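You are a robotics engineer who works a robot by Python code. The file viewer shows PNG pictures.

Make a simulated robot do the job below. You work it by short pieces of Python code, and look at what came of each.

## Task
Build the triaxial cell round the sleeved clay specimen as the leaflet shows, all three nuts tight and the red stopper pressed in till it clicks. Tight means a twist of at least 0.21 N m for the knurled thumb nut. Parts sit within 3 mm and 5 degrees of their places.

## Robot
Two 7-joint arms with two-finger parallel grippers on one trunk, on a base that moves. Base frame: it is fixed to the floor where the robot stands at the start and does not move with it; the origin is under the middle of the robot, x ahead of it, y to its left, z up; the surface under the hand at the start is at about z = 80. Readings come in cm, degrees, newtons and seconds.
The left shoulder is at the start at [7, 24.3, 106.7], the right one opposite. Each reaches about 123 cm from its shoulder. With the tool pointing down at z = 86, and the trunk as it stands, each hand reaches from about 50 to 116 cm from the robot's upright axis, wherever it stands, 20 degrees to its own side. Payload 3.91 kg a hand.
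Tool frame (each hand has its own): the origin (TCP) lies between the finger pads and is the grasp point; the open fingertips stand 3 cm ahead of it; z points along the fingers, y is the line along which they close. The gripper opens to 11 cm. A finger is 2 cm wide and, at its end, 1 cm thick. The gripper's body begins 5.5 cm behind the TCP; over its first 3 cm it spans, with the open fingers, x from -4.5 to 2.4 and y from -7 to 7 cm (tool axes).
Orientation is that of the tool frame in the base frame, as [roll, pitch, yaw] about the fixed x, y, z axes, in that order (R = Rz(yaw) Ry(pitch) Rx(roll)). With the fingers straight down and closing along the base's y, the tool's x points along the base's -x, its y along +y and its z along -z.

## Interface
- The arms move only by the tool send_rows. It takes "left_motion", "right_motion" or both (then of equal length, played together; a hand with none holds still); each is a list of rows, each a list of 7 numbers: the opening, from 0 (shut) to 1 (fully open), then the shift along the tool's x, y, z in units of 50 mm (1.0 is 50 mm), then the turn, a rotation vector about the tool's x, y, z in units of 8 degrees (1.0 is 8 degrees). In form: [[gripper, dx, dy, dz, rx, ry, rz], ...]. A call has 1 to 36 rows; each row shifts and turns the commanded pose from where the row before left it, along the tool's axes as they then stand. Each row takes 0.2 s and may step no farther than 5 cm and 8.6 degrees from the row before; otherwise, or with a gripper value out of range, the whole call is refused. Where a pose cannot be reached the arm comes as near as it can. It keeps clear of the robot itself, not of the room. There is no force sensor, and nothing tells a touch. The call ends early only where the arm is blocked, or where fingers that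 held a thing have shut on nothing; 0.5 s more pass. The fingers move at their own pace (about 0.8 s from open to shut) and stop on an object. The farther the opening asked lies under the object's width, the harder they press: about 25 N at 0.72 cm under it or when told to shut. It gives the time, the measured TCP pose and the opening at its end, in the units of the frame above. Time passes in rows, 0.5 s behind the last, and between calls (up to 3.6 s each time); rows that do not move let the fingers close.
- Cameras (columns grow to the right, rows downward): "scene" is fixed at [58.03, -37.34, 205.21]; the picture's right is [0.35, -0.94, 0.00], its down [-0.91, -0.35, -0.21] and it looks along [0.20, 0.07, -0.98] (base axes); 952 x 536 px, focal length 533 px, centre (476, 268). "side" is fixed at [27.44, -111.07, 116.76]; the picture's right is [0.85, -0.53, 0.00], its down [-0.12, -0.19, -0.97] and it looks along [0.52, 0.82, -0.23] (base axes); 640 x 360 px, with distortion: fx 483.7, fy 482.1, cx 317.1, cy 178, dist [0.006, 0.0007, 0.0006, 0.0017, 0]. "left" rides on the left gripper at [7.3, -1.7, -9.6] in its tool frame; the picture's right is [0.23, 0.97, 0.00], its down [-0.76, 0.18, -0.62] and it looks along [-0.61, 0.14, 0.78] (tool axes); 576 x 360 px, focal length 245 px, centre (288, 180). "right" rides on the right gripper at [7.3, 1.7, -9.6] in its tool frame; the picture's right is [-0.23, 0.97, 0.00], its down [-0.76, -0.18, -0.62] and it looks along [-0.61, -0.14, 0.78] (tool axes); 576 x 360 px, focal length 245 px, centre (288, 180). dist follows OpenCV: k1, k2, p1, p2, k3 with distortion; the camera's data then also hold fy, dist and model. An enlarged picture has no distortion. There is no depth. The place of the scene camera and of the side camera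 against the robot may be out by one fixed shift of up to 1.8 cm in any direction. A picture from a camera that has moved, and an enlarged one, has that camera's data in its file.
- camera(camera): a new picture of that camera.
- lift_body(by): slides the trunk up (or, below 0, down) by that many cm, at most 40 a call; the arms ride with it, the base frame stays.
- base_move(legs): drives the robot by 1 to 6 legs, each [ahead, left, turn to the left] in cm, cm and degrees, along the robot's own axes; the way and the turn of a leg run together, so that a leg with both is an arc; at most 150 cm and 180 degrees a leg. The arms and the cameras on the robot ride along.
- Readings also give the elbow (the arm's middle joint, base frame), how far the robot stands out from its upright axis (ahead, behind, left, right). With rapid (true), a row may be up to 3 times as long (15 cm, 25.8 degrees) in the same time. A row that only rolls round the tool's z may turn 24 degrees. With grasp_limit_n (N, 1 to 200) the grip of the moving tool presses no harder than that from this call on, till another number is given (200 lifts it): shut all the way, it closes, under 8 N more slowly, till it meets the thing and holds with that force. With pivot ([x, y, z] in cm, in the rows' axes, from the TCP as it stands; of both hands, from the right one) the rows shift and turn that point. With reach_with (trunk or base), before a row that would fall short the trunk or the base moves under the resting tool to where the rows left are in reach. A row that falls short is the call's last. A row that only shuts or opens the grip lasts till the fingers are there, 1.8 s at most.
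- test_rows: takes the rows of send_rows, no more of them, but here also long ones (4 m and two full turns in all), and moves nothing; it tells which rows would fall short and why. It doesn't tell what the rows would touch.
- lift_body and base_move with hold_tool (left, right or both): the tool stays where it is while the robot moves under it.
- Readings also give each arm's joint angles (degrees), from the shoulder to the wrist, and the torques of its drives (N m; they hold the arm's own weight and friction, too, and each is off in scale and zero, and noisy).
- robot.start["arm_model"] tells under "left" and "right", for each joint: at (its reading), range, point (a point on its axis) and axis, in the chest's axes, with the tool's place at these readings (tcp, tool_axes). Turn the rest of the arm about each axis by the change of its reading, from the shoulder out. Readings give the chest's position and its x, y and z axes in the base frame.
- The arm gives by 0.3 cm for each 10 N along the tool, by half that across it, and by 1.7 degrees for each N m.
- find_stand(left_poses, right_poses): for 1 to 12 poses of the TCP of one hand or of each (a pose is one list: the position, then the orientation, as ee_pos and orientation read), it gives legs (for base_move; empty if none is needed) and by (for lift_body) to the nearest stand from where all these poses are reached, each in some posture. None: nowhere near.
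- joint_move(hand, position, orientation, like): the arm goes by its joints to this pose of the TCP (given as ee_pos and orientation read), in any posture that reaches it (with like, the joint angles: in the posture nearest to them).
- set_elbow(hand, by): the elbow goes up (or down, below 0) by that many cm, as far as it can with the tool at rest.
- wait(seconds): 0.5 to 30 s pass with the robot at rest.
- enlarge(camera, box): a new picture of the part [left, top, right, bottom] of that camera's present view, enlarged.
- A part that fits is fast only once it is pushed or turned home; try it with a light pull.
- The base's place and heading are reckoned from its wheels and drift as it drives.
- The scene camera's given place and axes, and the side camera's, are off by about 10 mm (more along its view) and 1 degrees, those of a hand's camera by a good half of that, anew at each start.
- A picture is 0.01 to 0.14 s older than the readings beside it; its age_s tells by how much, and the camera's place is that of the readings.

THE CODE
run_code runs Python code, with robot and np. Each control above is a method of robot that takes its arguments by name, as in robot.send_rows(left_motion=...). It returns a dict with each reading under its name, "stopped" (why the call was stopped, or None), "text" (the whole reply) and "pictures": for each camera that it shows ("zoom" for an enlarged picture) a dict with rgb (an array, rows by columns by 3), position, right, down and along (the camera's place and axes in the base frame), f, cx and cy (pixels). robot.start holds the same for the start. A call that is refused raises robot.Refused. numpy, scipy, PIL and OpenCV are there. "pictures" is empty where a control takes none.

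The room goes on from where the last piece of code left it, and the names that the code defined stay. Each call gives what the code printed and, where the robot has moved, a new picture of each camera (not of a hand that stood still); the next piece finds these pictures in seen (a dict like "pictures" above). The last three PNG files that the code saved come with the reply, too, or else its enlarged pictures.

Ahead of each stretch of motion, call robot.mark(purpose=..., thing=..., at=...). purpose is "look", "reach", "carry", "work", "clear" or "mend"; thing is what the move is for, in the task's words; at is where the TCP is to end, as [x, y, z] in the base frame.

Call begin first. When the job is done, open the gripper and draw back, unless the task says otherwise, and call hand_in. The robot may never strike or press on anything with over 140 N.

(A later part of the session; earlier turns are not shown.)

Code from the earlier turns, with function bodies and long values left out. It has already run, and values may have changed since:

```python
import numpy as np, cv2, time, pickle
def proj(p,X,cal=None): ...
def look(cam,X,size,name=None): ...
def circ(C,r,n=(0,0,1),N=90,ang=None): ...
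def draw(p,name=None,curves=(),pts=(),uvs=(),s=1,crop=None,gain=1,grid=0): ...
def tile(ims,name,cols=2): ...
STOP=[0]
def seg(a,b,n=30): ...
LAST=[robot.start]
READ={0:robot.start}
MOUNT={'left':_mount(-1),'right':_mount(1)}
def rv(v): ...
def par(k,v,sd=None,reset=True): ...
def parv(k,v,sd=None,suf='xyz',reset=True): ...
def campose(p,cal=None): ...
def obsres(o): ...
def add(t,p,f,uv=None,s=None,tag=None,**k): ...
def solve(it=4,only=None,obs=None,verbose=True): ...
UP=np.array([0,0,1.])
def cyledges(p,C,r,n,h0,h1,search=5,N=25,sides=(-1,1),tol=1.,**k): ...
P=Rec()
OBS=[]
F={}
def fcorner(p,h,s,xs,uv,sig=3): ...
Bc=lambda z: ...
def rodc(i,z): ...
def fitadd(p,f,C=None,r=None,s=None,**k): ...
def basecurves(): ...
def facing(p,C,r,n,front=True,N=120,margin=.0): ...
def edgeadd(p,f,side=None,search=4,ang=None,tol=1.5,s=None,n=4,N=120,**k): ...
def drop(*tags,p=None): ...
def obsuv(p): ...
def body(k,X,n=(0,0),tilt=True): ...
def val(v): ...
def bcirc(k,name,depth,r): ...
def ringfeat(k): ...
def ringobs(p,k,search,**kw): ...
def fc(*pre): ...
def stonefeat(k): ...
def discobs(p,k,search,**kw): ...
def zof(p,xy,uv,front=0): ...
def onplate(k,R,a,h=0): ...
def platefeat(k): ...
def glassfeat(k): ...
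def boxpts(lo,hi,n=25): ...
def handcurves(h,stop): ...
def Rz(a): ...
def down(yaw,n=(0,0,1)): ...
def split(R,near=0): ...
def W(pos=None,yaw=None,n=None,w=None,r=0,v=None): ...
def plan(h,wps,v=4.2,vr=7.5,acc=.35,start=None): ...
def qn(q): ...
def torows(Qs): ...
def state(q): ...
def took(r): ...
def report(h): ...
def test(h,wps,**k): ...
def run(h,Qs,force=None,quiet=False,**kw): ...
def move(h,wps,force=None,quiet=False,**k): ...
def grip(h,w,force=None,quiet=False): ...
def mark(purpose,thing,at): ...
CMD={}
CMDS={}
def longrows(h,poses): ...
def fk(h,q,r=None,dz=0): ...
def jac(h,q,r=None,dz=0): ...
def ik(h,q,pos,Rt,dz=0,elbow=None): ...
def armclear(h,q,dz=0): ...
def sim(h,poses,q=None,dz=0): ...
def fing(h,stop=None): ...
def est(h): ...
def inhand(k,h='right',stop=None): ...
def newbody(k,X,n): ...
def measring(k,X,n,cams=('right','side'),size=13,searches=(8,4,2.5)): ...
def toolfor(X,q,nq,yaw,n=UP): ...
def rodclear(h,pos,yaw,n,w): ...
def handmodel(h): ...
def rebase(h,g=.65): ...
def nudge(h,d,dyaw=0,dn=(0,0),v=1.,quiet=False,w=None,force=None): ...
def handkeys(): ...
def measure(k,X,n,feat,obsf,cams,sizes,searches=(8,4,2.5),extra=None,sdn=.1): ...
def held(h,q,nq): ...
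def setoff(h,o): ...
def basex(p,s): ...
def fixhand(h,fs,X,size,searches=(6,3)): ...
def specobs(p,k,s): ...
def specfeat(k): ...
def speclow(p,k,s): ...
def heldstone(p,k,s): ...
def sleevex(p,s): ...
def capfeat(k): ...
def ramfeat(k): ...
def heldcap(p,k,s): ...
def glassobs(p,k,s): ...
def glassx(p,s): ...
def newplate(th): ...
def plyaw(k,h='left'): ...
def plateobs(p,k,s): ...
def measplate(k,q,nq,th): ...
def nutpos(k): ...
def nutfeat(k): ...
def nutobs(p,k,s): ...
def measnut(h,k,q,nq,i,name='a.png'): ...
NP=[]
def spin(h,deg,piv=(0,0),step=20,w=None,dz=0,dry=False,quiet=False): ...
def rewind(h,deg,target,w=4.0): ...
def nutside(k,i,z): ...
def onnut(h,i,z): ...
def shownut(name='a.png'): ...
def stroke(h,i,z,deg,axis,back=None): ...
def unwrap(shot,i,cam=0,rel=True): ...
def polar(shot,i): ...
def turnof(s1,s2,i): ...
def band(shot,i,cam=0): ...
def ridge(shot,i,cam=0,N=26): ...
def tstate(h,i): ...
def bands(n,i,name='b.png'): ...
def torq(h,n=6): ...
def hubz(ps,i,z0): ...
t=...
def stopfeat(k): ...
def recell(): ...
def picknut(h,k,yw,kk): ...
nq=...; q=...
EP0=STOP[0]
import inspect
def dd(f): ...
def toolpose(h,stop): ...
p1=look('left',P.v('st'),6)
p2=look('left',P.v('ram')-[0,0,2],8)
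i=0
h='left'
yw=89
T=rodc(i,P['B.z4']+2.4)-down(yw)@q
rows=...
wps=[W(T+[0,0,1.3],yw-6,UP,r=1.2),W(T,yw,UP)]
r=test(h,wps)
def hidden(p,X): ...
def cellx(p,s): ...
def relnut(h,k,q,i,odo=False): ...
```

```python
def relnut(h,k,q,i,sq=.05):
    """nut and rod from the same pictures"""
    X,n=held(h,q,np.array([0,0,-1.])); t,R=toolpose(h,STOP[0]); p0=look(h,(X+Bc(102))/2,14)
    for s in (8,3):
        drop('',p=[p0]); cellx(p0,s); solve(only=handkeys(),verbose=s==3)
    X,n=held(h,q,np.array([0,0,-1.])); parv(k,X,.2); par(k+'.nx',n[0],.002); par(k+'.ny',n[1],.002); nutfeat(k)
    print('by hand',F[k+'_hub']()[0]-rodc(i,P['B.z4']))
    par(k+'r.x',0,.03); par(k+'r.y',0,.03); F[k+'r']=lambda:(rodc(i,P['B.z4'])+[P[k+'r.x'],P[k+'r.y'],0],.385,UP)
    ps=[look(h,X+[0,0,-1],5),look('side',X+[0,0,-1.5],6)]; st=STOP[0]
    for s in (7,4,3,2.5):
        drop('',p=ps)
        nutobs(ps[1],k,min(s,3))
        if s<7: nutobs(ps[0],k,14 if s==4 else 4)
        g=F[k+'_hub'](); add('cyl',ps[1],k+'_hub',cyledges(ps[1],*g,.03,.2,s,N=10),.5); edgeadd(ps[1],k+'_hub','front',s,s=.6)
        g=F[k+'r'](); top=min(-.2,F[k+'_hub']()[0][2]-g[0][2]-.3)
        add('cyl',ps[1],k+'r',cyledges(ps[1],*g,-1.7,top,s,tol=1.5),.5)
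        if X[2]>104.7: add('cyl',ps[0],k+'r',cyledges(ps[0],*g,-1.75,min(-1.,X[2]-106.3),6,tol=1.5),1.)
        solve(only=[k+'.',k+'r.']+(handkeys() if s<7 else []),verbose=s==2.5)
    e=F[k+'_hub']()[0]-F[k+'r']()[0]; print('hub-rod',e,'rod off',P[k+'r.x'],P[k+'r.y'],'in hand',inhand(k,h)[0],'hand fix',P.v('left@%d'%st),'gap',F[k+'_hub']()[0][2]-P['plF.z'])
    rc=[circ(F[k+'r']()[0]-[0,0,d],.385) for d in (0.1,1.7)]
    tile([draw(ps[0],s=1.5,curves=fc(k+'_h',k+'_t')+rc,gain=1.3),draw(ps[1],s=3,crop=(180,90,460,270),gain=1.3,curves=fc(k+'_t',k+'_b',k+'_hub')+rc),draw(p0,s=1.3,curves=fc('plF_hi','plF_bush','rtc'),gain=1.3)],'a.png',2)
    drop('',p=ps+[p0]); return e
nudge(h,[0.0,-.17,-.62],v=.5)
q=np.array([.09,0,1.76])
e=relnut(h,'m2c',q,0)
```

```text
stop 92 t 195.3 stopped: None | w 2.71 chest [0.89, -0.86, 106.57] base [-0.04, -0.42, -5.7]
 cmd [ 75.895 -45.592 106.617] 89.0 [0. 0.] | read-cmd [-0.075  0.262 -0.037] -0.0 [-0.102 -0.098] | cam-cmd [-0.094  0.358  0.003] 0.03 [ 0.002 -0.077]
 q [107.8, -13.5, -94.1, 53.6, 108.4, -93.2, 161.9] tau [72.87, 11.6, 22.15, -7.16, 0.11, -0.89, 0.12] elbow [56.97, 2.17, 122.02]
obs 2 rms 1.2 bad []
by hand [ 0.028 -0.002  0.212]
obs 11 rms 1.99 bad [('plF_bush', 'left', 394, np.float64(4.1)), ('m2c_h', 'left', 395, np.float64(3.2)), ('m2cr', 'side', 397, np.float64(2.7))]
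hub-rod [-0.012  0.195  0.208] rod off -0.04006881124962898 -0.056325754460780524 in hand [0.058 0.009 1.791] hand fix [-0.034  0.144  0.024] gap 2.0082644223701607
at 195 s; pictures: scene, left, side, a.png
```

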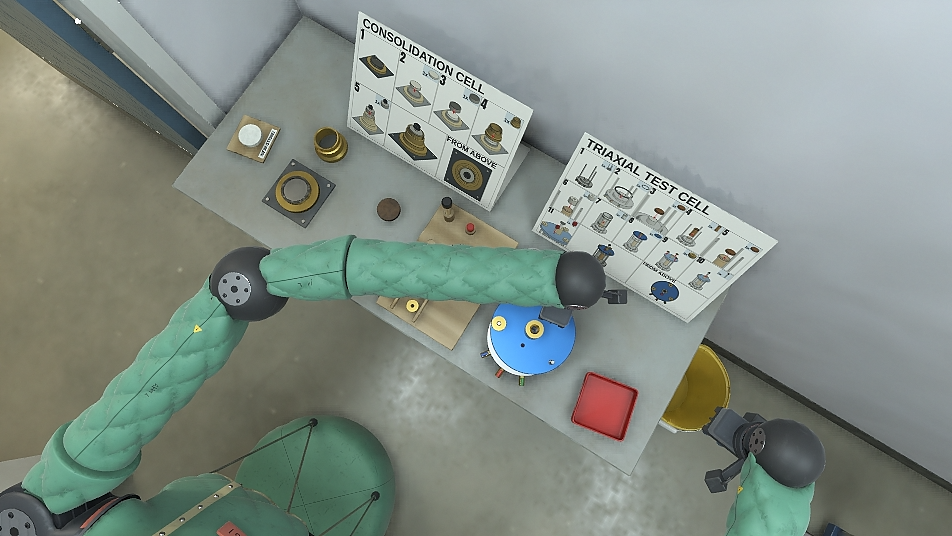

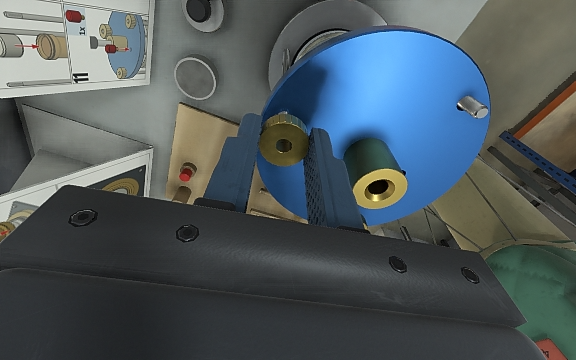

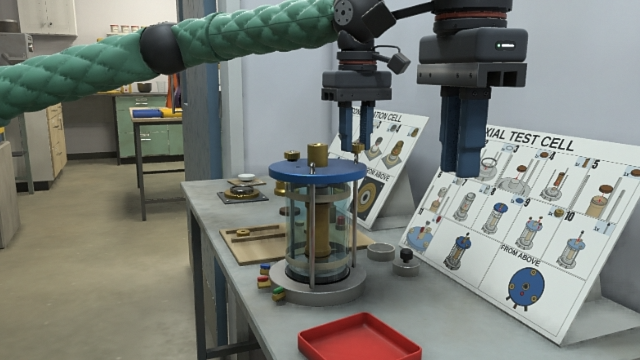

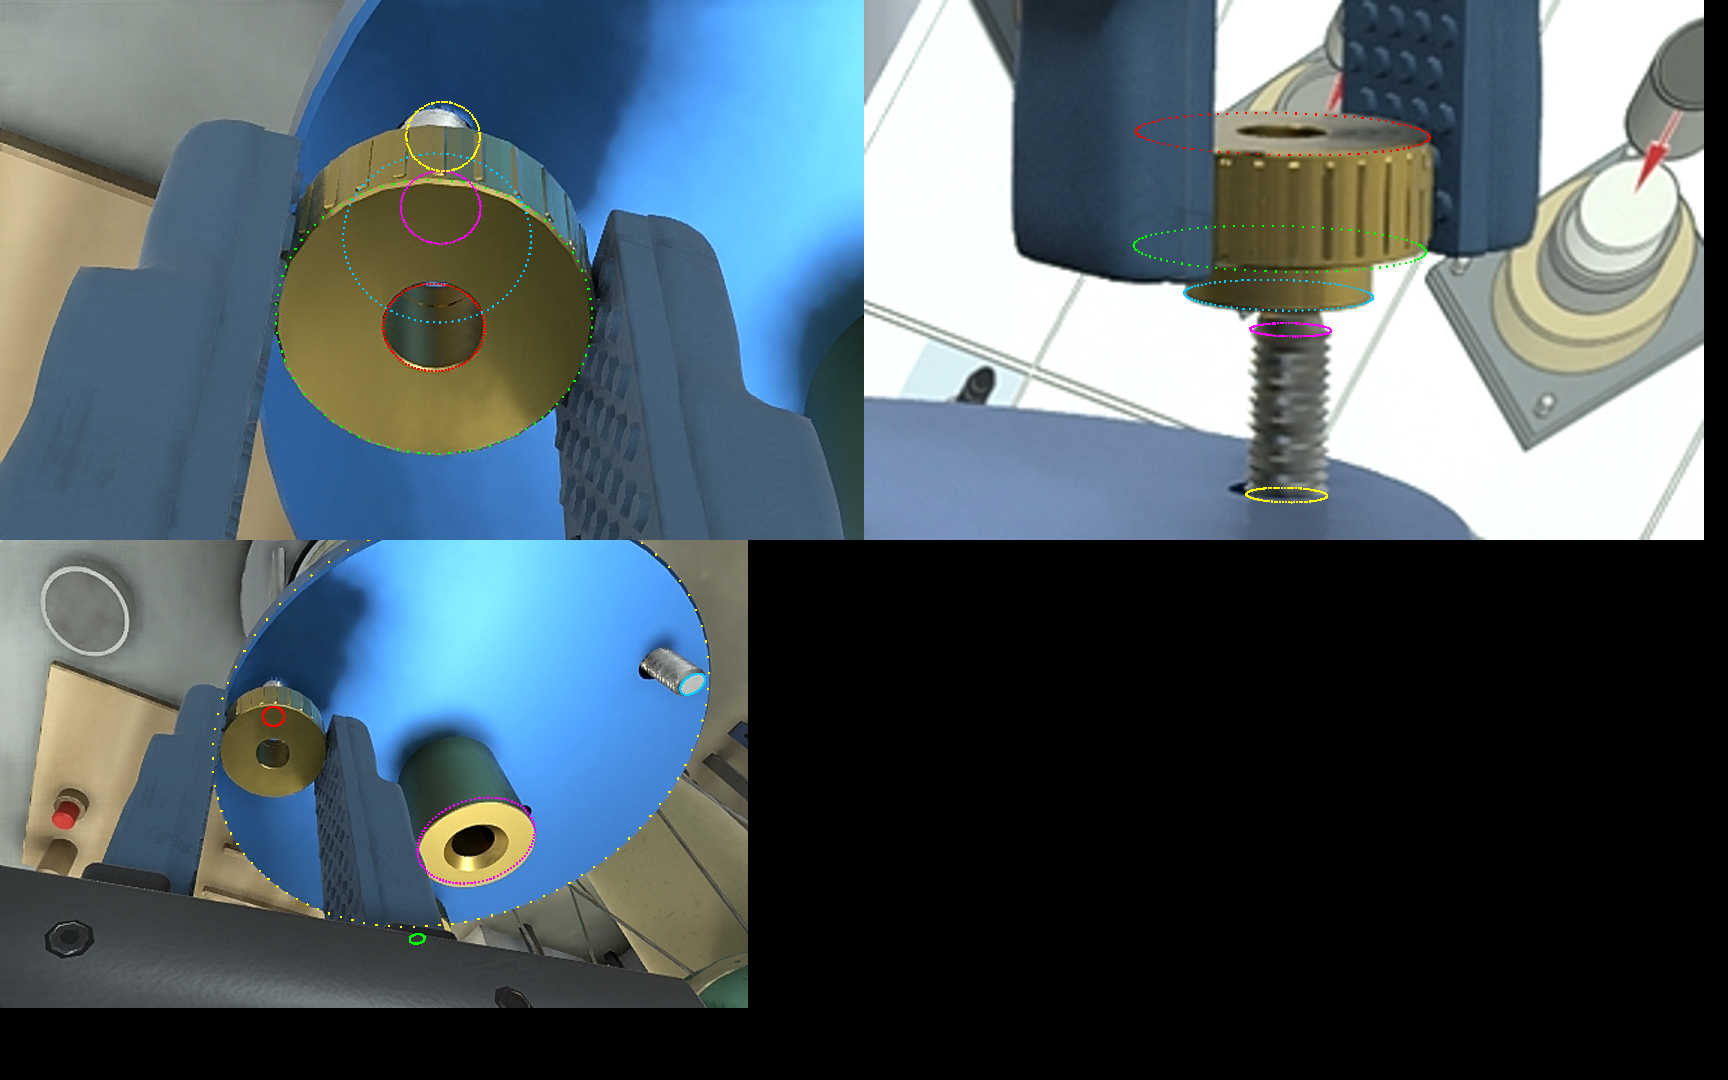

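```python
c=CMD[h]['pos'].copy()
move(h,[W(c+[.04,-.085,-.08],r=.05),W(c+[.035,-.07,-1.52])],v=.4,acc=.6)
qq,z=onnut(h,0,103.35); shownut()
```

```text
stop 93 t 196.9 stopped: None | w 2.71 chest [0.9, -0.86, 106.59] base [-0.04, -0.42, -5.7]
 cmd [ 75.93  -45.662 105.097] 89.0 [0. 0.] | read-cmd [ 0.04   0.342 -0.037] 0.1 [-0.3    0.005] | cam-cmd [0.04  0.3   0.031] 0.19 [-0.241  0.12 ]
 q [107.5, -13.4, -95.2, 54.4, 108.6, -91.8, 162.3] tau [67.98, 5.13, 22.63, -2.64, 1.39, -1.67, 0.33] elbow [56.8, 2.52, 121.71]
nut top 103.389 gap 0.565 in hand [ 0.061 -0.002  1.801] tcp-cmd [-0.05   0.247  0.093]
at 197 s; pictures: scene, left, side, a.png
```

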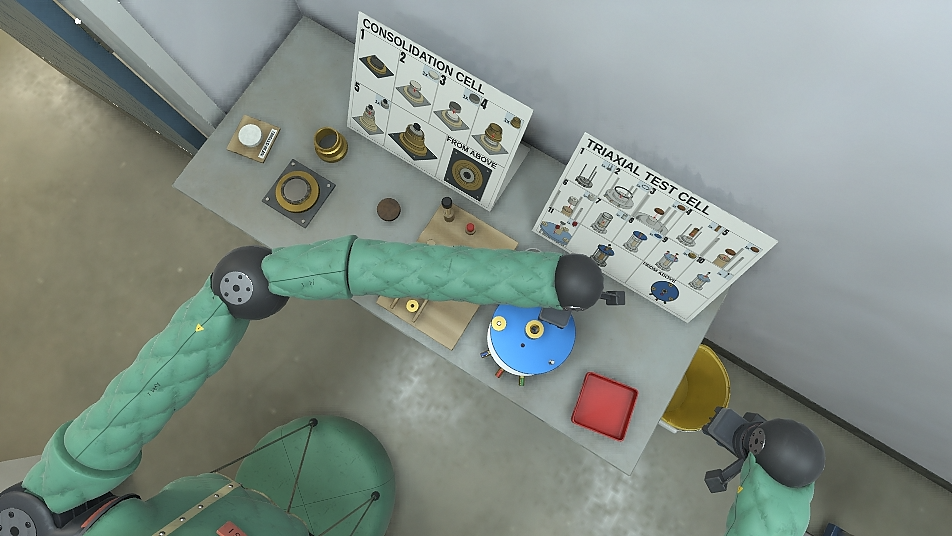

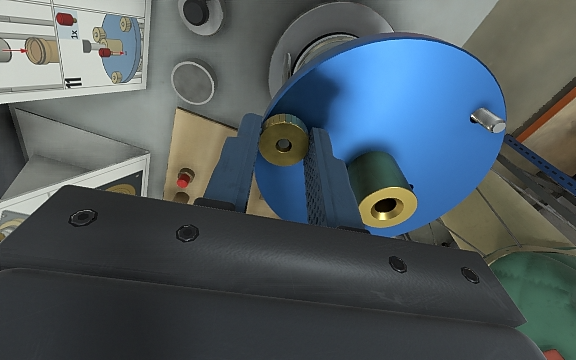

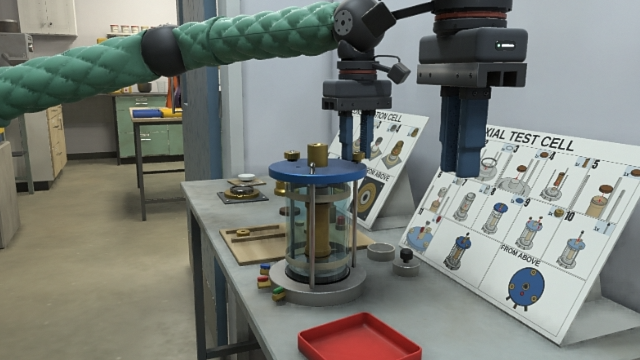

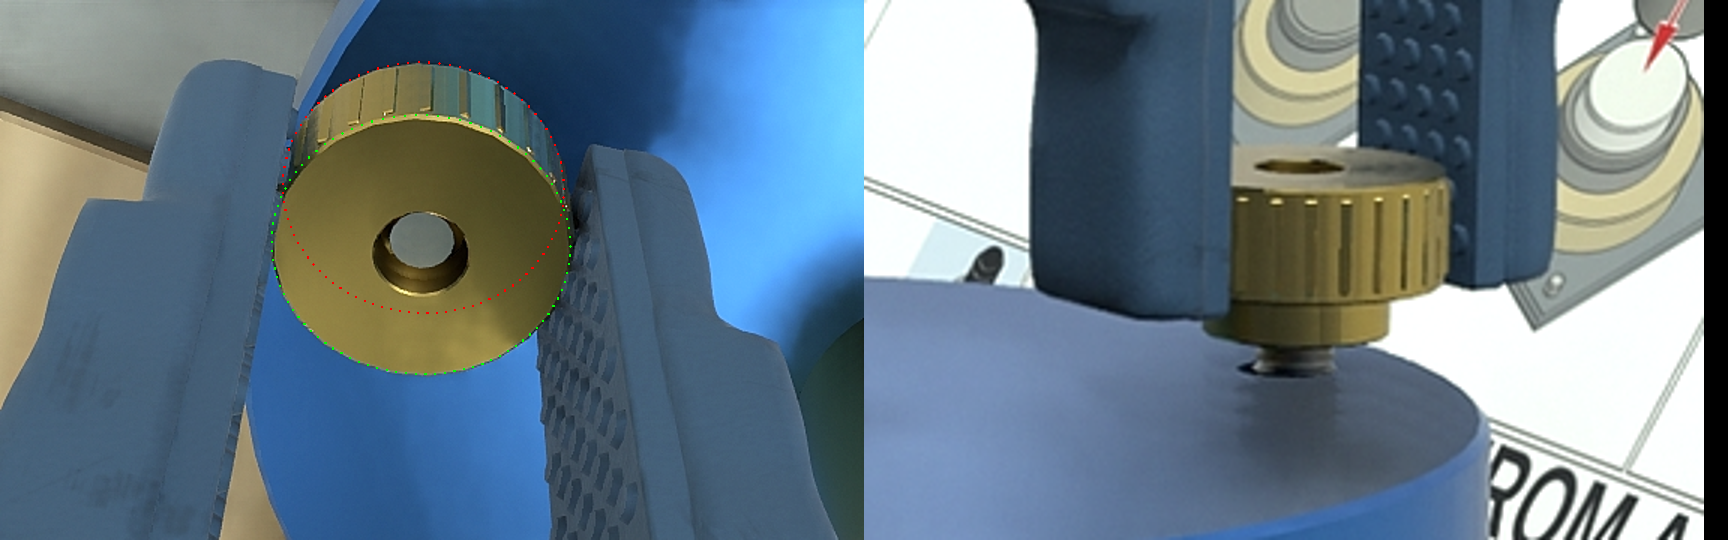

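```python
AM=robot.start['arm_model']
def jac(h,rd):
    m=AM[h]; js=m['joints'] if 'joints' in m else [m[k] for k in m if isinstance(m[k],dict)]
    Rr=np.eye(3); tt=np.zeros(3); A=[]; Pp=[]
    for j,a in zip(js,rd[h+'_joint angles']):
        ax=np.array(j['axis'],float); pt=np.array(j['point'],float); A.append(Rr@ax); Pp.append(Rr@pt+tt)
        Q=rv(ax*np.radians(a-j['at'])); tt=Rr@(pt-Q@pt)+tt; Rr=Rr@Q
    t=Rr@np.array(m['tcp'])+tt; C=np.array(rd['chest axes']).T
    return np.array([np.r_[C@np.cross(a,t-p)/100,C@a] for a,p in zip(A,Pp)])
def force(h,s0,s1=None):
    s1=STOP[0] if s1 is None else s1; J=jac(h,READ[s1]); d=np.array(READ[s1][h+'_joint torques'])-np.mean([READ[s][h+'_joint torques'] for s in np.atleast_1d(s0)],0)
    w=1/np.array([1.5,1.2,1,.7,.2,.2,.15]); f=-np.linalg.lstsq(J[:,:3]*w[:,None],d*w,rcond=None)[0]; print('force on hand',f.round(1),'dtau',d.round(2)); return f
force(h,[91,92])
def spin(h,deg,piv=(0,0),step=20,w=None,d=None,dry=False,quiet=False):
    """turn clockwise (seen from above) by deg about the tool point piv; d: small shift made with the first row"""
    c=CMD[h]; w=c['w'] if w is None else w; R0=down(c['yaw'],c['n']); rows=[]; rest=deg
    if d is not None:
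        a=np.sign(deg)*min(8,step/2); rows=[[w/11,*map(float,R0.T@np.asarray(d,float)/5),0,0,float(a/8)]]; rest=deg-a
        N=int(np.ceil(abs(rest)/step-.5)); wt=np.r_[np.ones(N),.5]
    else:
        d=np.zeros(3); N=int(np.ceil(abs(deg)/step)); wt=np.ones(N) if N<3 else np.r_[.5,np.ones(N-1),.5]
    wt/=wt.sum(); rows+=[[w/11,0,0,0,0,0,float(rest*f/8)] for f in wt]; kw={h+'_motion':rows}
    if np.hypot(*piv)>0: kw['pivot']=[float(piv[0]),float(piv[1]),0.]
    if dry: return robot.test_rows(**kw)['text']
    r=robot.send_rows(**kw); took(r); R1=down(c['yaw']-deg,c['n']); pv=np.r_[piv,0]
    c.update(pos=c['pos']+R0@pv-R1@pv+d,yaw=c['yaw']-deg,w=w); CMDS[STOP[0]]={k:dict(v) for k,v in CMD.items()}
    if not quiet or r['stopped']: report(h)
    if r['stopped']: print(r['text']); raise RuntimeError('stopped')
    return r
t=spin(h,326,(qq[0],0),step=21,d=[.05,.07,-.02],dry=True); print(t)
if 'every row' in t:
    mark('work','second thumb nut',CMD[h]['pos'])
    spin(h,326,(qq[0],0),step=21,d=[.05,.07,-.02]); qq,z1=onnut(h,0,z-.11); print('advance',z-z1); z=z1; force(h,[91,92]); shownut()
```

```text
Traceback (most recent call last):
  File "code98", line 13, in <module>
    force(h,[91,92])
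    ~~~~~^^^^^^^^^^^
  File "code98", line 12, in force
    w=1/np.array([1.5,1.2,1,.7,.2,.2,.15]); f=-np.linalg.lstsq(J[:,:3]*w[:,None],d*w,rcond=None)[0]; print('force on hand',f.round(1),'dtau',d.round(2)); return f
                                                               ~^^^^^^
IndexError: too many indices for array: array is 1-dimensional, but 2 were indexed
at 197 s; pictures: none, as the robot has not moved
```

```python
print(AM['left']); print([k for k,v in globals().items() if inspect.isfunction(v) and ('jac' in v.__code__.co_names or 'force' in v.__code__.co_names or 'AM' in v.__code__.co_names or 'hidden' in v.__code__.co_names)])
```

```text
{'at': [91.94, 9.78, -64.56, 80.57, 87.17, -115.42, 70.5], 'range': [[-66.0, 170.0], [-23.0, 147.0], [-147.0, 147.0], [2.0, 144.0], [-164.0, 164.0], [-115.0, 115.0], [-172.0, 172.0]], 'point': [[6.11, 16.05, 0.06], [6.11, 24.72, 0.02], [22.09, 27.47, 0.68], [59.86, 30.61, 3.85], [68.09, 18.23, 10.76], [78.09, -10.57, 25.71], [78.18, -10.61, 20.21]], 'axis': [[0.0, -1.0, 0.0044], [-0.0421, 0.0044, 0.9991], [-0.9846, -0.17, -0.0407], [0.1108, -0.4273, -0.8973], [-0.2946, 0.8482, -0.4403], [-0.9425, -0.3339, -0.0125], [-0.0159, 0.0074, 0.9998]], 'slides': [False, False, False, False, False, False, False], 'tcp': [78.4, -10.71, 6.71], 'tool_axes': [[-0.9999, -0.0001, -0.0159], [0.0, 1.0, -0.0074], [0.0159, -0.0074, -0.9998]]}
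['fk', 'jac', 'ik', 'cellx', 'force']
at 197 s; pictures: none, as the robot has not moved
```

```python
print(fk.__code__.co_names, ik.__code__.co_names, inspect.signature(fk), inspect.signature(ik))
def jac(h,rd):
    m=AM[h]; Rr=np.eye(3); tt=np.zeros(3); A=[]; Pp=[]
    for ax,pt,at,a in zip(m['axis'],m['point'],m['at'],rd[h+'_joint angles']):
        ax=np.array(ax,float); pt=np.array(pt,float); A.append(Rr@ax); Pp.append(Rr@pt+tt)
        Q=rv(ax*np.radians(a-at)); tt=Rr@(pt-Q@pt)+tt; Rr=Rr@Q
    t=Rr@np.array(m['tcp'])+tt; C=np.array(rd['chest axes']).T
    return np.array([np.r_[C@np.cross(a,t-p)/100,C@a] for a,p in zip(A,Pp)])
force(h,[91,92]); print(jac(h,READ[93])); sim(h,[np.r_[CMD[h]['pos'],89]])
```

```text
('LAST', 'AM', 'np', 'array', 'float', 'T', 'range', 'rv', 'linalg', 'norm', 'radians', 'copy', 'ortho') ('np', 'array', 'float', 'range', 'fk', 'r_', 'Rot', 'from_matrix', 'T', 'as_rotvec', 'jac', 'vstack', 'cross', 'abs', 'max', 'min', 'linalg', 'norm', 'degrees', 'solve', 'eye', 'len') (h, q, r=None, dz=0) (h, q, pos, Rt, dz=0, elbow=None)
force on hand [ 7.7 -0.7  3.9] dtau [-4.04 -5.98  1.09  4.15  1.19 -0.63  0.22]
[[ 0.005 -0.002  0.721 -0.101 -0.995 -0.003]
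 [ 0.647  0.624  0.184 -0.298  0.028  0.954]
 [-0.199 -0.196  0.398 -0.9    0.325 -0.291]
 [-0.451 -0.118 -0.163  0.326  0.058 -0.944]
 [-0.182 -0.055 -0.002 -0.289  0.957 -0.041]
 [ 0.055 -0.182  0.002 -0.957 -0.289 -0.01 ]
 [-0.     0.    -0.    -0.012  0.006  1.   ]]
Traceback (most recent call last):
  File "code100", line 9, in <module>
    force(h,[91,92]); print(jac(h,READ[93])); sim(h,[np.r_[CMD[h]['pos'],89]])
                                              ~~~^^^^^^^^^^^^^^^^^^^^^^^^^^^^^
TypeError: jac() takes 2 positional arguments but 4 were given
at 197 s; pictures: none, as the robot has not moved
```

```python
jac2=jac
def force(h,s0,s1=None):
    s1=STOP[0] if s1 is None else s1; J=jac2(h,READ[s1]); d=np.array(READ[s1][h+'_joint torques'])-np.mean([READ[s][h+'_joint torques'] for s in np.atleast_1d(s0)],0)
    w=1/np.array([1.5,1.2,1,.7,.2,.2,.15]); f=-np.linalg.lstsq(J[:,:3]*w[:,None],d*w,rcond=None)[0]; print('force on hand',f.round(1),'dtau',d.round(2)); return f
dd(fk); dd(ik)
```

```text
fk (h, q, r=None, dz=0) r copy1 to_bool pop_jumto L1 LAST 0 [] =r AM h [] =m np array m 'point' [] float call2 =pts np array m 'axis' [] float call2 =ax np array m 'tcp' [] float call2 =t np array m 'tool_axes' [] call1 T =R range 7 call1 get_ite for_iteto L3 =i rv ax, i [] np linalg norm ax, i [] call1 / np radians q, i [] m 'at' [] i [] - call1 * call1 =Q, pts i [] copy call0 =o pts, i 1 + None binary_ o - Q T @ o + pts, i 1 + None store_s ax, i 1 + None binary_ Q T @ ax, i 1 + None store_s Q, t o - @ o + =t, Q R @ =R jump_bato L2 ortho np array r 'chest axes' [] call1 T call1 =C np array r 'chest position' [] call1 0 0 dz build_l3 + =c pts, C T @ c + ax, C T @ C, t @ c + C, R @ build_t4 return_

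ik (h, q, pos, Rt, dz=0, elbow=None) np array q float call2 =q range 200 call1 get_ite extende1 for_iteto L4 =_ fk h, q None dz call4 unpack_4 =p, a =t, R np r_ pos, t - Rot from_matrix Rt, R T @ call1 as_rotvec call0 30 * build_t2 [] =e jac h, q None dz call4 np r_ (1, 1, 1, 30, 30, 30) [] None None build_s2 None build_t2 [] * =J elbow pop_jumto L2 np r_ e, elbow p (3, 2) [] - build_t2 [] =e np vstack J np r_ np cross a None 3 binary_ p 3 [] p None 3 binary_ - call2 None None build_s2 2 build_t2 [] 0 0 0 0 build_t5 [] build_l2 call1 =J np abs e call1 max call0 0.01 comparebool(<) pop_jumto L3 q return_ e min 1 1.5 np linalg norm e call1 / call2 *= =e, q np degrees J T np linalg solve J, J T @ 0.01 np eye len e call1 call1 * + e call2 @ call1 += =q extende1 jump_bato L1 q return_
at 197 s; pictures: none, as the robot has not moved
```

```python
def jac(h,q,r=None,dz=0):
    p,a,t,R=fk(h,q,r,dz); return np.vstack([np.cross(a,t-p).T,a.T])
d=[.09,.03,-.02]
t=spin(h,326,(qq[0],0),step=21,d=d,dry=True); print(t)
if 'every row' in t:
    mark('work','second thumb nut',CMD[h]['pos'])
    spin(h,326,(qq[0],0),step=21,d=d); qq,z1=onnut(h,0,z-.11); print('advance',z-z1); z=z1; force(h,[91,92]); shownut()
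```

```text
Traceback (most recent call last):
  File "code102", line 4, in <module>
    t=spin(h,326,(qq[0],0),step=21,d=d,dry=True); print(t)
TypeError: spin() got an unexpected keyword argument 'd'. Did you mean 'dz'?
at 197 s; pictures: none, as the robot has not moved
```

```python
def spin(h,deg,piv=(0,0),step=20,w=None,d=None,dry=False,quiet=False):
    """turn clockwise (seen from above) by deg about the tool point piv; d: small shift made with the first row"""
    c=CMD[h]; w=c['w'] if w is None else w; R0=down(c['yaw'],c['n']); rows=[]; rest=deg
    if d is not None:
        d=np.asarray(d,float); a=np.sign(deg)*min(8,step/2); rows=[[w/11,*map(float,R0.T@d/5),0,0,float(a/8)]]; rest=deg-a
        N=int(np.ceil(abs(rest)/step-.5)); wt=np.r_[np.ones(N),.5]
    else:
        d=np.zeros(3); N=int(np.ceil(abs(deg)/step)); wt=np.ones(N) if N<3 else np.r_[.5,np.ones(N-1),.5]
    wt/=wt.sum(); rows+=[[w/11,0,0,0,0,0,float(rest*f/8)] for f in wt]; kw={h+'_motion':rows}
    if np.hypot(*piv)>0: kw['pivot']=[float(piv[0]),float(piv[1]),0.]
    if dry: return robot.test_rows(**kw)['text']
    r=robot.send_rows(**kw); took(r); R1=down(c['yaw']-deg,c['n']); pv=np.r_[piv,0]
    c.update(pos=c['pos']+R0@pv-R1@pv+d,yaw=c['yaw']-deg,w=w); CMDS[STOP[0]]={k:dict(v) for k,v in CMD.items()}
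    if not quiet or r['stopped']: report(h)
    if r['stopped']: print(r['text']); raise RuntimeError('stopped')
    return r
t=spin(h,326,(qq[0],0),step=21,d=d,dry=True); print(t)
if 'every row' in t:
    mark('work','second thumb nut',CMD[h]['pos'])
    spin(h,326,(qq[0],0),step=21,d=d); qq,z1=onnut(h,0,z-.11); print('advance',z-z1); z=z1; force(h,[91,92]); shownut()
```

```text
every row is in reach
stop 94 t 200.6 stopped: None | w 2.71 chest [0.85, -0.9, 106.53] base [-0.04, -0.42, -5.7]
 cmd [ 75.986 -45.642 105.077] -237.0 [0. 0.] | read-cmd [-0.146  0.222 -0.067] 0.0 [-0.109  0.168] | cam-cmd [-0.049  0.347 -0.068] -0.02 [-0.188  0.151]
 q [100.4, -13.5, -82.9, 54.4, 95.2, -98.8, -162.3] tau [74.68, 7.74, 22.56, -5.31, -0.51, -1.41, 0.46] elbow [58.57, 2.0, 116.39]
nut top 103.272 gap 0.448 in hand [0.049 0.003 1.825] tcp-cmd [-0.126  0.21   0.02 ]
advance 0.11675464108225242
force on hand [ 0.4 -0.5 -2.2] dtau [ 2.66 -3.36  1.02  1.49 -0.7  -0.37  0.35]
at 201 s; pictures: scene, left, side, a.png
```

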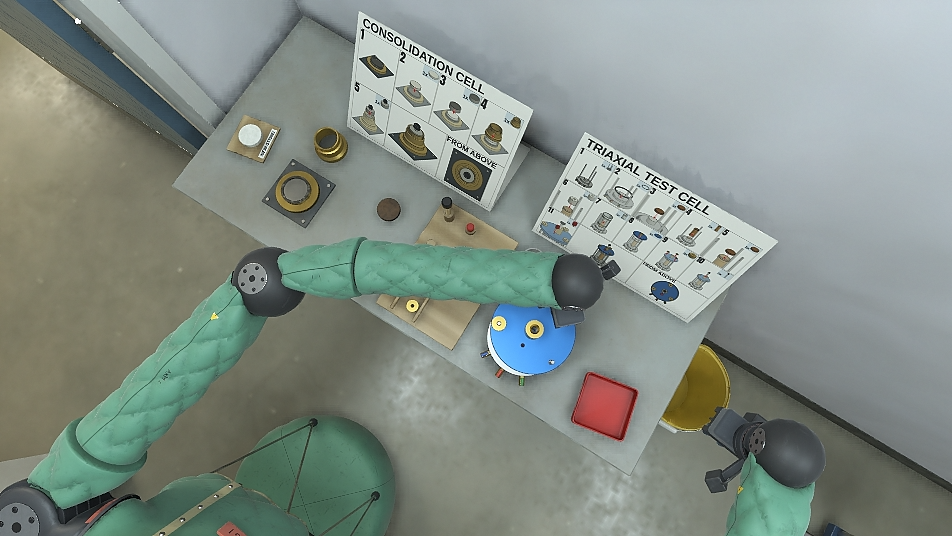

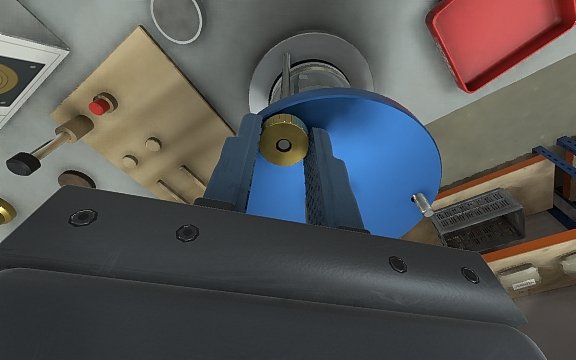

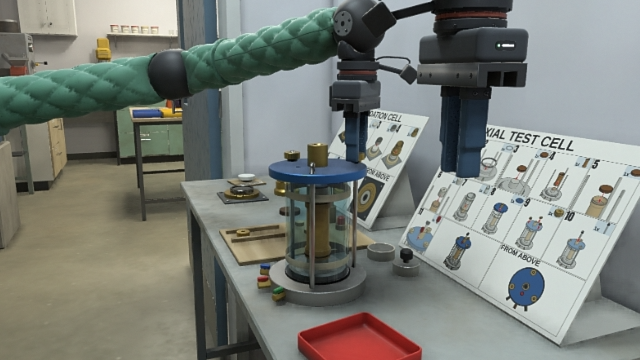

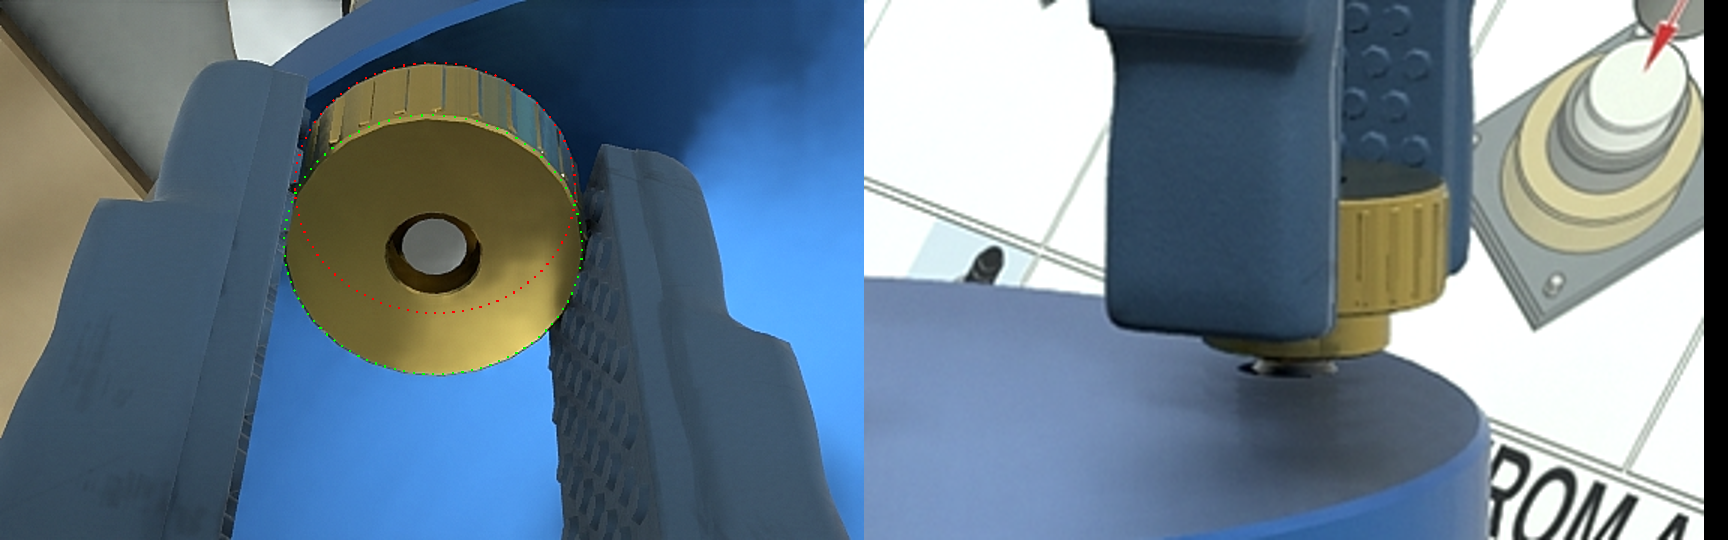

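```python
axis=np.array([76.0,-45.66])
grip(h,4.0,quiet=True)
spin(h,-326,step=23,d=np.r_[axis,104.72]-CMD[h]['pos'])
qq,z=onnut(h,0,z); force(h,[91,92]); shownut()
```

```text
stop 96 t 205.0 stopped: None | w 3.98 chest [0.87, -0.85, 106.54] base [-0.04, -0.41, -5.7]
 cmd [ 76.   -45.66 104.72] 89.0 [0. 0.] | read-cmd [-0.15  0.41 -0.07] 0.0 [-0.296  0.205] | cam-cmd [-0.178  0.542 -0.098] 0.17 [-0.288  0.157]
 q [106.6, -13.2, -94.3, 54.9, 107.3, -92.0, 162.7] tau [72.45, 9.38, 21.81, -6.23, 0.17, -1.25, 0.26] elbow [57.36, 2.67, 121.14]
nut top 103.278 gap 0.454 in hand [ 0.174 -0.064  1.445] tcp-cmd [-0.179  0.359  0.003]
force on hand [ 1.  -0.4 -0. ] dtau [ 0.43 -1.72  0.27  0.56 -0.02 -0.21  0.15]
at 205 s; pictures: scene, left, side, a.png
```

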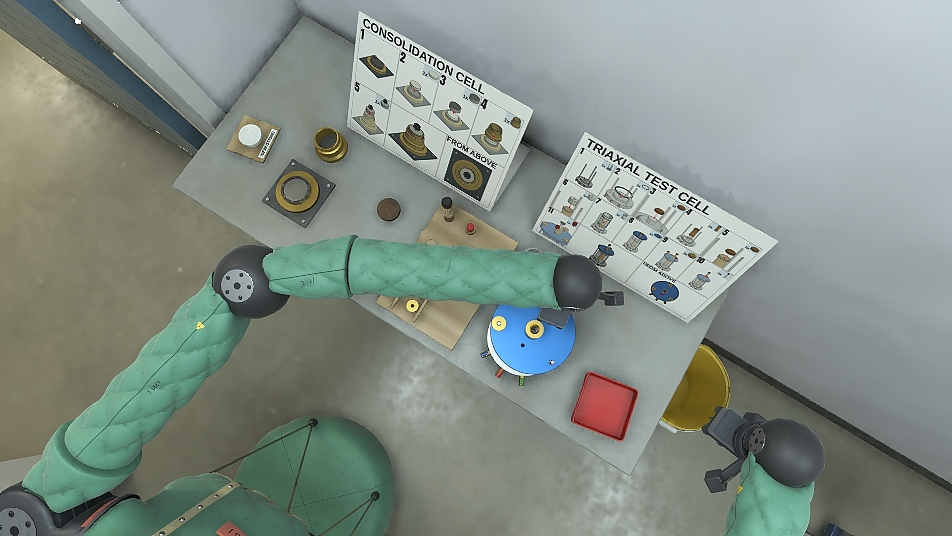

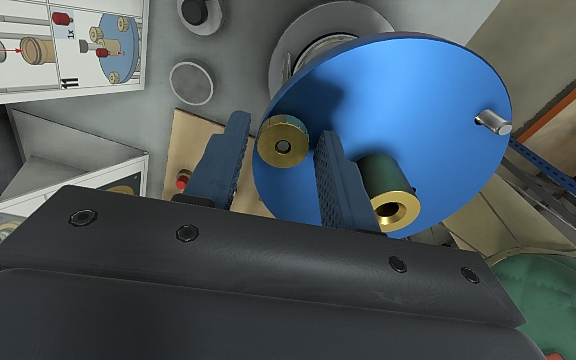

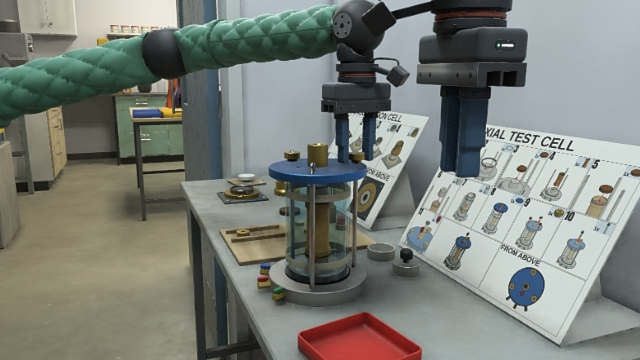

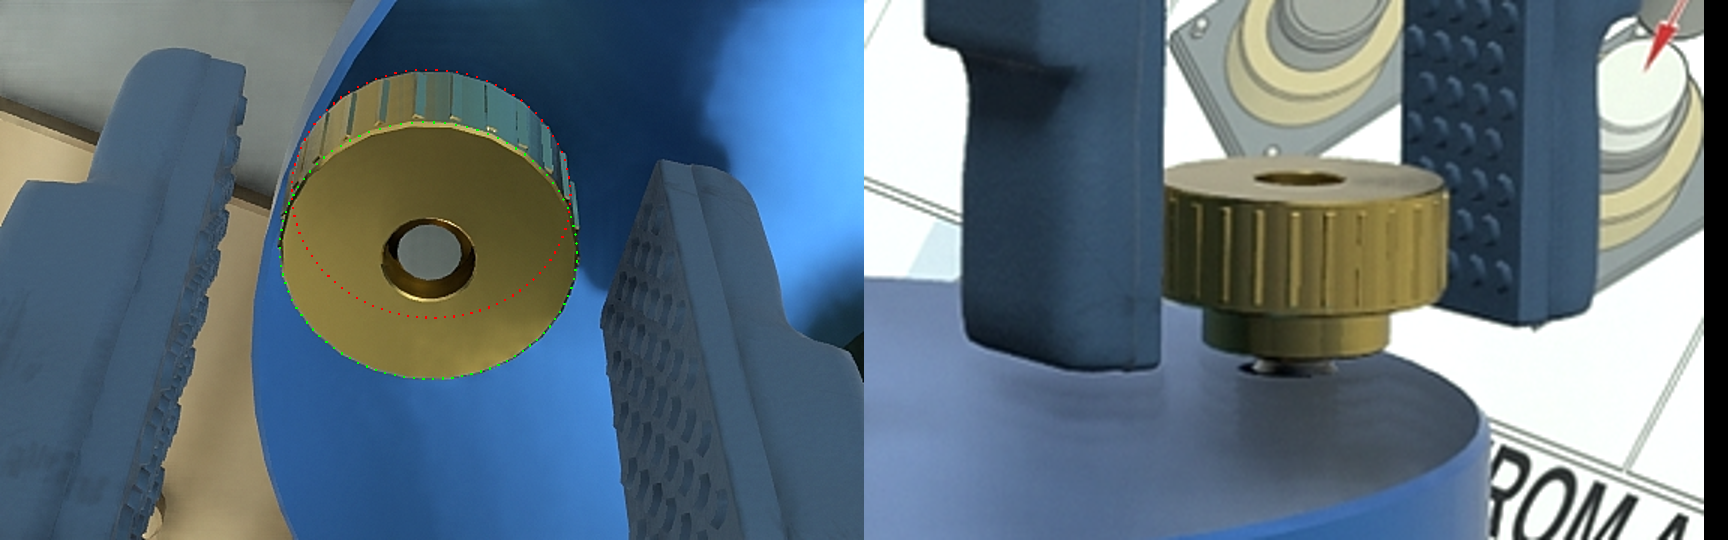

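```python
def stroke2(h,i,z,deg,axis,back=None,zt=104.72,ref=None,dax=(0,0)):
    grip(h,0,quiet=True); q,z0=onnut(h,i,z); c=CMD[h]; pv=c['pos']+down(c['yaw'],c['n'])@[q[0],0,0]
    d=np.r_[np.clip(np.asarray(axis)-pv[:2],-.08,.08),-.04]; print('w',LAST[0][h+'_width'],'d',d)
    if ref: force(h,ref)
    spin(h,deg,(q[0],0),step=21,d=d); q,z1=onnut(h,i,z0-deg/360*.125); print('advance %.3f of %.3f'%(z0-z1,deg/360*.125))
    f=force(h,ref) if ref else np.zeros(3)
    if z0-z1<deg/360*.125-.035: return q,z1,False
    if back:
        grip(h,4.0,quiet=True); spin(h,-back,step=23,d=np.r_[np.asarray(axis)+dax,zt]-CMD[h]['pos']); q,z1=onnut(h,i,z1)
    return q,z1,abs(q[1])<.15 and abs(q[0])<.25 and np.hypot(*f[:2])<8
axis=np.array([76.04,-45.76])
for k in range(2):
    qq,z,ok=stroke2(h,0,z,326,axis,326,ref=[91,92,96],dax=(.01,-.03))
    if not ok: break
print(ok); shownut()
```

```text
nut top 103.277 gap 0.453 in hand [ 0.151 -0.     1.426] tcp-cmd [-0.115  0.332 -0.016]
w 2.65 d [ 0.043  0.051 -0.04 ]
force on hand [-1.4  1.   0.3] dtau [-0.98  1.27  0.07 -0.44 -0.08  0.32  0.15]
stop 98 t 210.0 stopped: None | w 2.54 chest [0.98, -0.8, 106.58] base [-0.04, -0.42, -5.7]
 cmd [ 75.958 -45.634 104.68 ] -237.0 [0. 0.] | read-cmd [-0.018  0.424 -0.22 ] -0.1 [-0.163  0.252] | cam-cmd [-0.219  0.355 -0.179] 0.03 [-0.169  0.029]
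 q [99.9, -13.4, -82.7, 54.8, 94.6, -98.9, -162.1] tau [76.99, 4.06, 23.7, -0.32, 0.61, -1.02, 0.2] elbow [58.41, 2.31, 115.74]
nut top 103.122 gap 0.298 in hand [0.116 0.003 1.431] tcp-cmd [-0.133  0.253 -0.127]
advance 0.155 of 0.113
force on hand [ 6.1  2.7 -4.2] dtau [ 4.83 -6.47  2.07  6.29  0.42  0.09  0.04]
stop 100 t 214.4 stopped: None | w 4.01 chest [0.93, -0.84, 106.6] base [-0.04, -0.41, -5.7]
 cmd [ 76.05 -45.79 104.72] 89.0 [0. 0.] | read-cmd [-0.12  0.17 -0.09] 0.3 [-0.202 -0.198] | cam-cmd [-0.09   0.142 -0.143] 0.3 [-0.137 -0.16 ]
 q [106.5, -13.8, -94.6, 53.8, 107.4, -92.3, 162.4] tau [71.66, 9.97, 20.58, -6.66, 0.12, -1.16, 0.12] elbow [56.86, 2.04, 121.12]
nut top 103.159 gap 0.335 in hand [-0.189  0.042  1.523] tcp-cmd [-0.124  0.116 -0.038]
nut top 103.162 gap 0.338 in hand [-0.163  0.009  1.528] tcp-cmd [-0.16   0.144 -0.031]
w 2.67 d [-0.013 -0.08  -0.04 ]
force on hand [-3.1  0.2 -0.2] dtau [-0.09  0.78 -0.36 -2.07 -0.57  0.14 -0.14]
stop 102 t 219.0 stopped: None | w 2.52 chest [0.98, -0.94, 106.42] base [-0.04, -0.42, -5.7]
 cmd [ 76.129 -45.844 104.68 ] -237.0 [0. 0.] | read-cmd [ 0.011  0.294 -0.18 ] -0.3 [-0.162  0.252] | cam-cmd [-0.098  0.268 -0.155] -0.3 [-0.297  0.079]
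 q [99.8, -13.8, -82.5, 53.9, 94.3, -99.0, -162.8] tau [73.98, 6.82, 22.58, -2.83, -0.1, -1.45, 0.42] elbow [58.29, 1.91, 115.85]
nut top 103.037 gap 0.213 in hand [-0.25   0.008  1.545] tcp-cmd [-0.105  0.159 -0.097]
advance 0.125 of 0.113
force on hand [ 2.8 -0.2 -1.4] dtau [ 1.82 -3.71  0.95  3.78 -0.29 -0.34  0.26]
stop 104 t 223.4 stopped: None | w 4.02 chest [0.91, -0.86, 106.6] base [-0.04, -0.41, -5.7]
 cmd [ 76.05 -45.79 104.72] 89.0 [0. 0.] | read-cmd [-0.21  0.22  0.  ] 0.0 [-0.003 -0.2  ] | cam-cmd [-0.037  0.29  -0.096] 0.01 [-0.06 -0.28]
 q [106.4, -13.8, -94.2, 53.7, 107.2, -92.6, 162.1] tau [70.76, 9.18, 20.5, -7.23, 0.03, -1.13, -0.09] elbow [57.27, 1.94, 121.2]
nut top 103.050 gap 0.226 in hand [-0.128  0.052  1.694] tcp-cmd [-0.113  0.173  0.023]
True
at 223 s; pictures: scene, side, a.png
```

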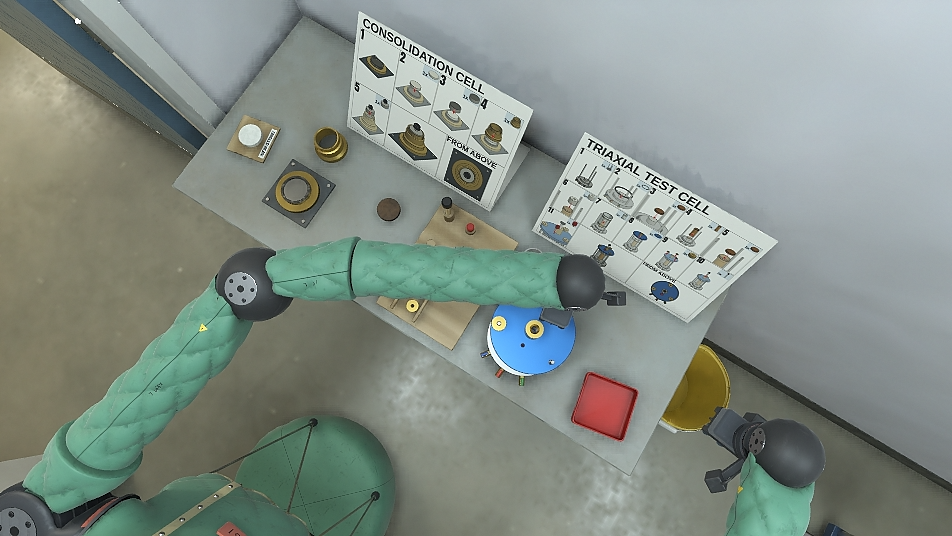

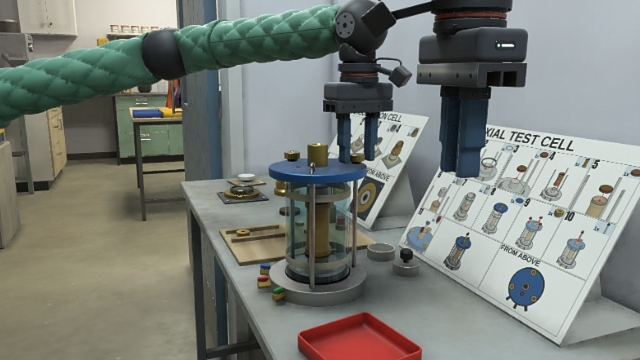

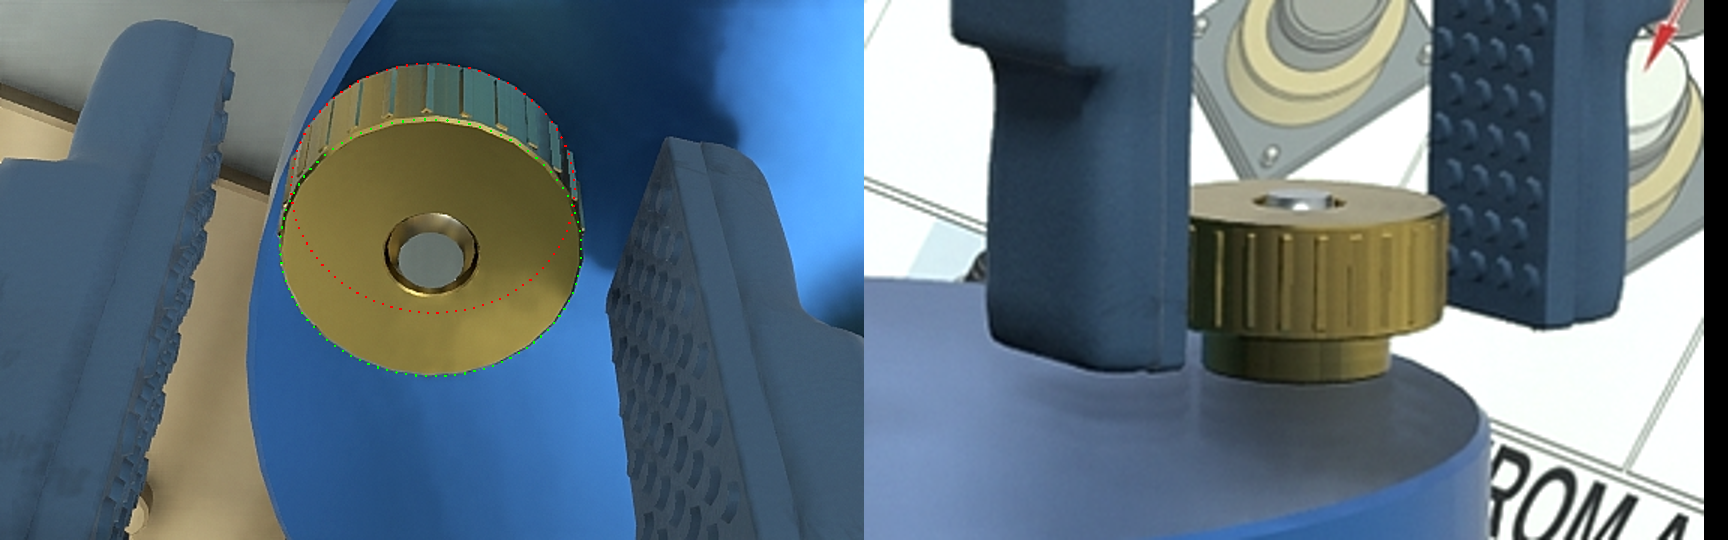

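```python
axis=np.array([76.06,-45.69])
qq,z,ok=stroke2(h,0,z,326,axis,326,ref=[91,92,96,100,104],dax=(-.04,.02),zt=104.70)
print(ok,hubz(NP[1],0,z-1.6)-P['plF.z'],F['plF_h0'](),F['plF_h1'](),F['plF_h2']()); shownut()
```

```text
nut top 103.050 gap 0.226 in hand [-0.111  0.006  1.717] tcp-cmd [-0.161  0.204  0.048]
w 2.67 d [ 0.008 -0.011 -0.04 ]
force on hand [-0.6  1.4 -0.3] dtau [ 0.46  0.18  0.51  0.71 -0.14  0.31  0.1 ]
stop 106 t 227.7 stopped: None | w 2.49 chest [0.86, -0.89, 106.62] base [-0.04, -0.42, -5.7]
 cmd [ 76.121 -45.783 104.68 ] -237.0 [0. 0.] | read-cmd [-0.121  0.393  0.01 ] -0.3 [-0.054  0.084] | cam-cmd [-0.126  0.321 -0.022] -0.34 [0.003 0.025]
 q [99.9, -13.8, -82.7, 53.8, 94.6, -99.0, -162.9] tau [70.62, 9.12, 21.06, -3.2, -0.57, -1.35, 0.36] elbow [58.43, 1.95, 115.99]
nut top 102.944 gap 0.120 in hand [-0.149  0.013  1.742] tcp-cmd [-0.139  0.186  0.006]
advance 0.106 of 0.113
force on hand [ 0.6 -0.5  1.8] dtau [-1.16 -1.03 -0.13  3.54 -0.71 -0.23  0.26]
stop 108 t 232.9 stopped: None | w 4.03 chest [0.91, -0.86, 106.65] base [-0.04, -0.41, -5.7]
 cmd [ 76.02 -45.67 104.7 ] 89.0 [0. 0.] | read-cmd [-0.05  0.4  -0.08] -0.2 [-0.104 -0.198] | cam-cmd [-0.089  0.39  -0.075] -0.33 [-0.024 -0.047]
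 q [106.1, -13.5, -93.7, 54.1, 106.6, -92.8, 162.1] tau [71.7, 9.55, 21.41, -7.93, 0.07, -0.8, 0.1] elbow [57.18, 2.3, 120.88]
nut top 102.944 gap 0.120 in hand [0.045 0.053 1.689] tcp-cmd [-0.077  0.233 -0.067]
True 0.07714357523148863 (array([ 75.889, -45.378, 101.223]), np.float64(0.4749260411159389), array([ 0., -0.,  1.])) (array([ 68.106, -36.945, 101.227]), np.float64(0.4749260411159389), array([ 0., -0.,  1.])) (array([ 64.956, -48.867, 101.223]), np.float64(0.4749260411159389), array([ 0., -0.,  1.]))
at 233 s; pictures: scene, side, a.png
```

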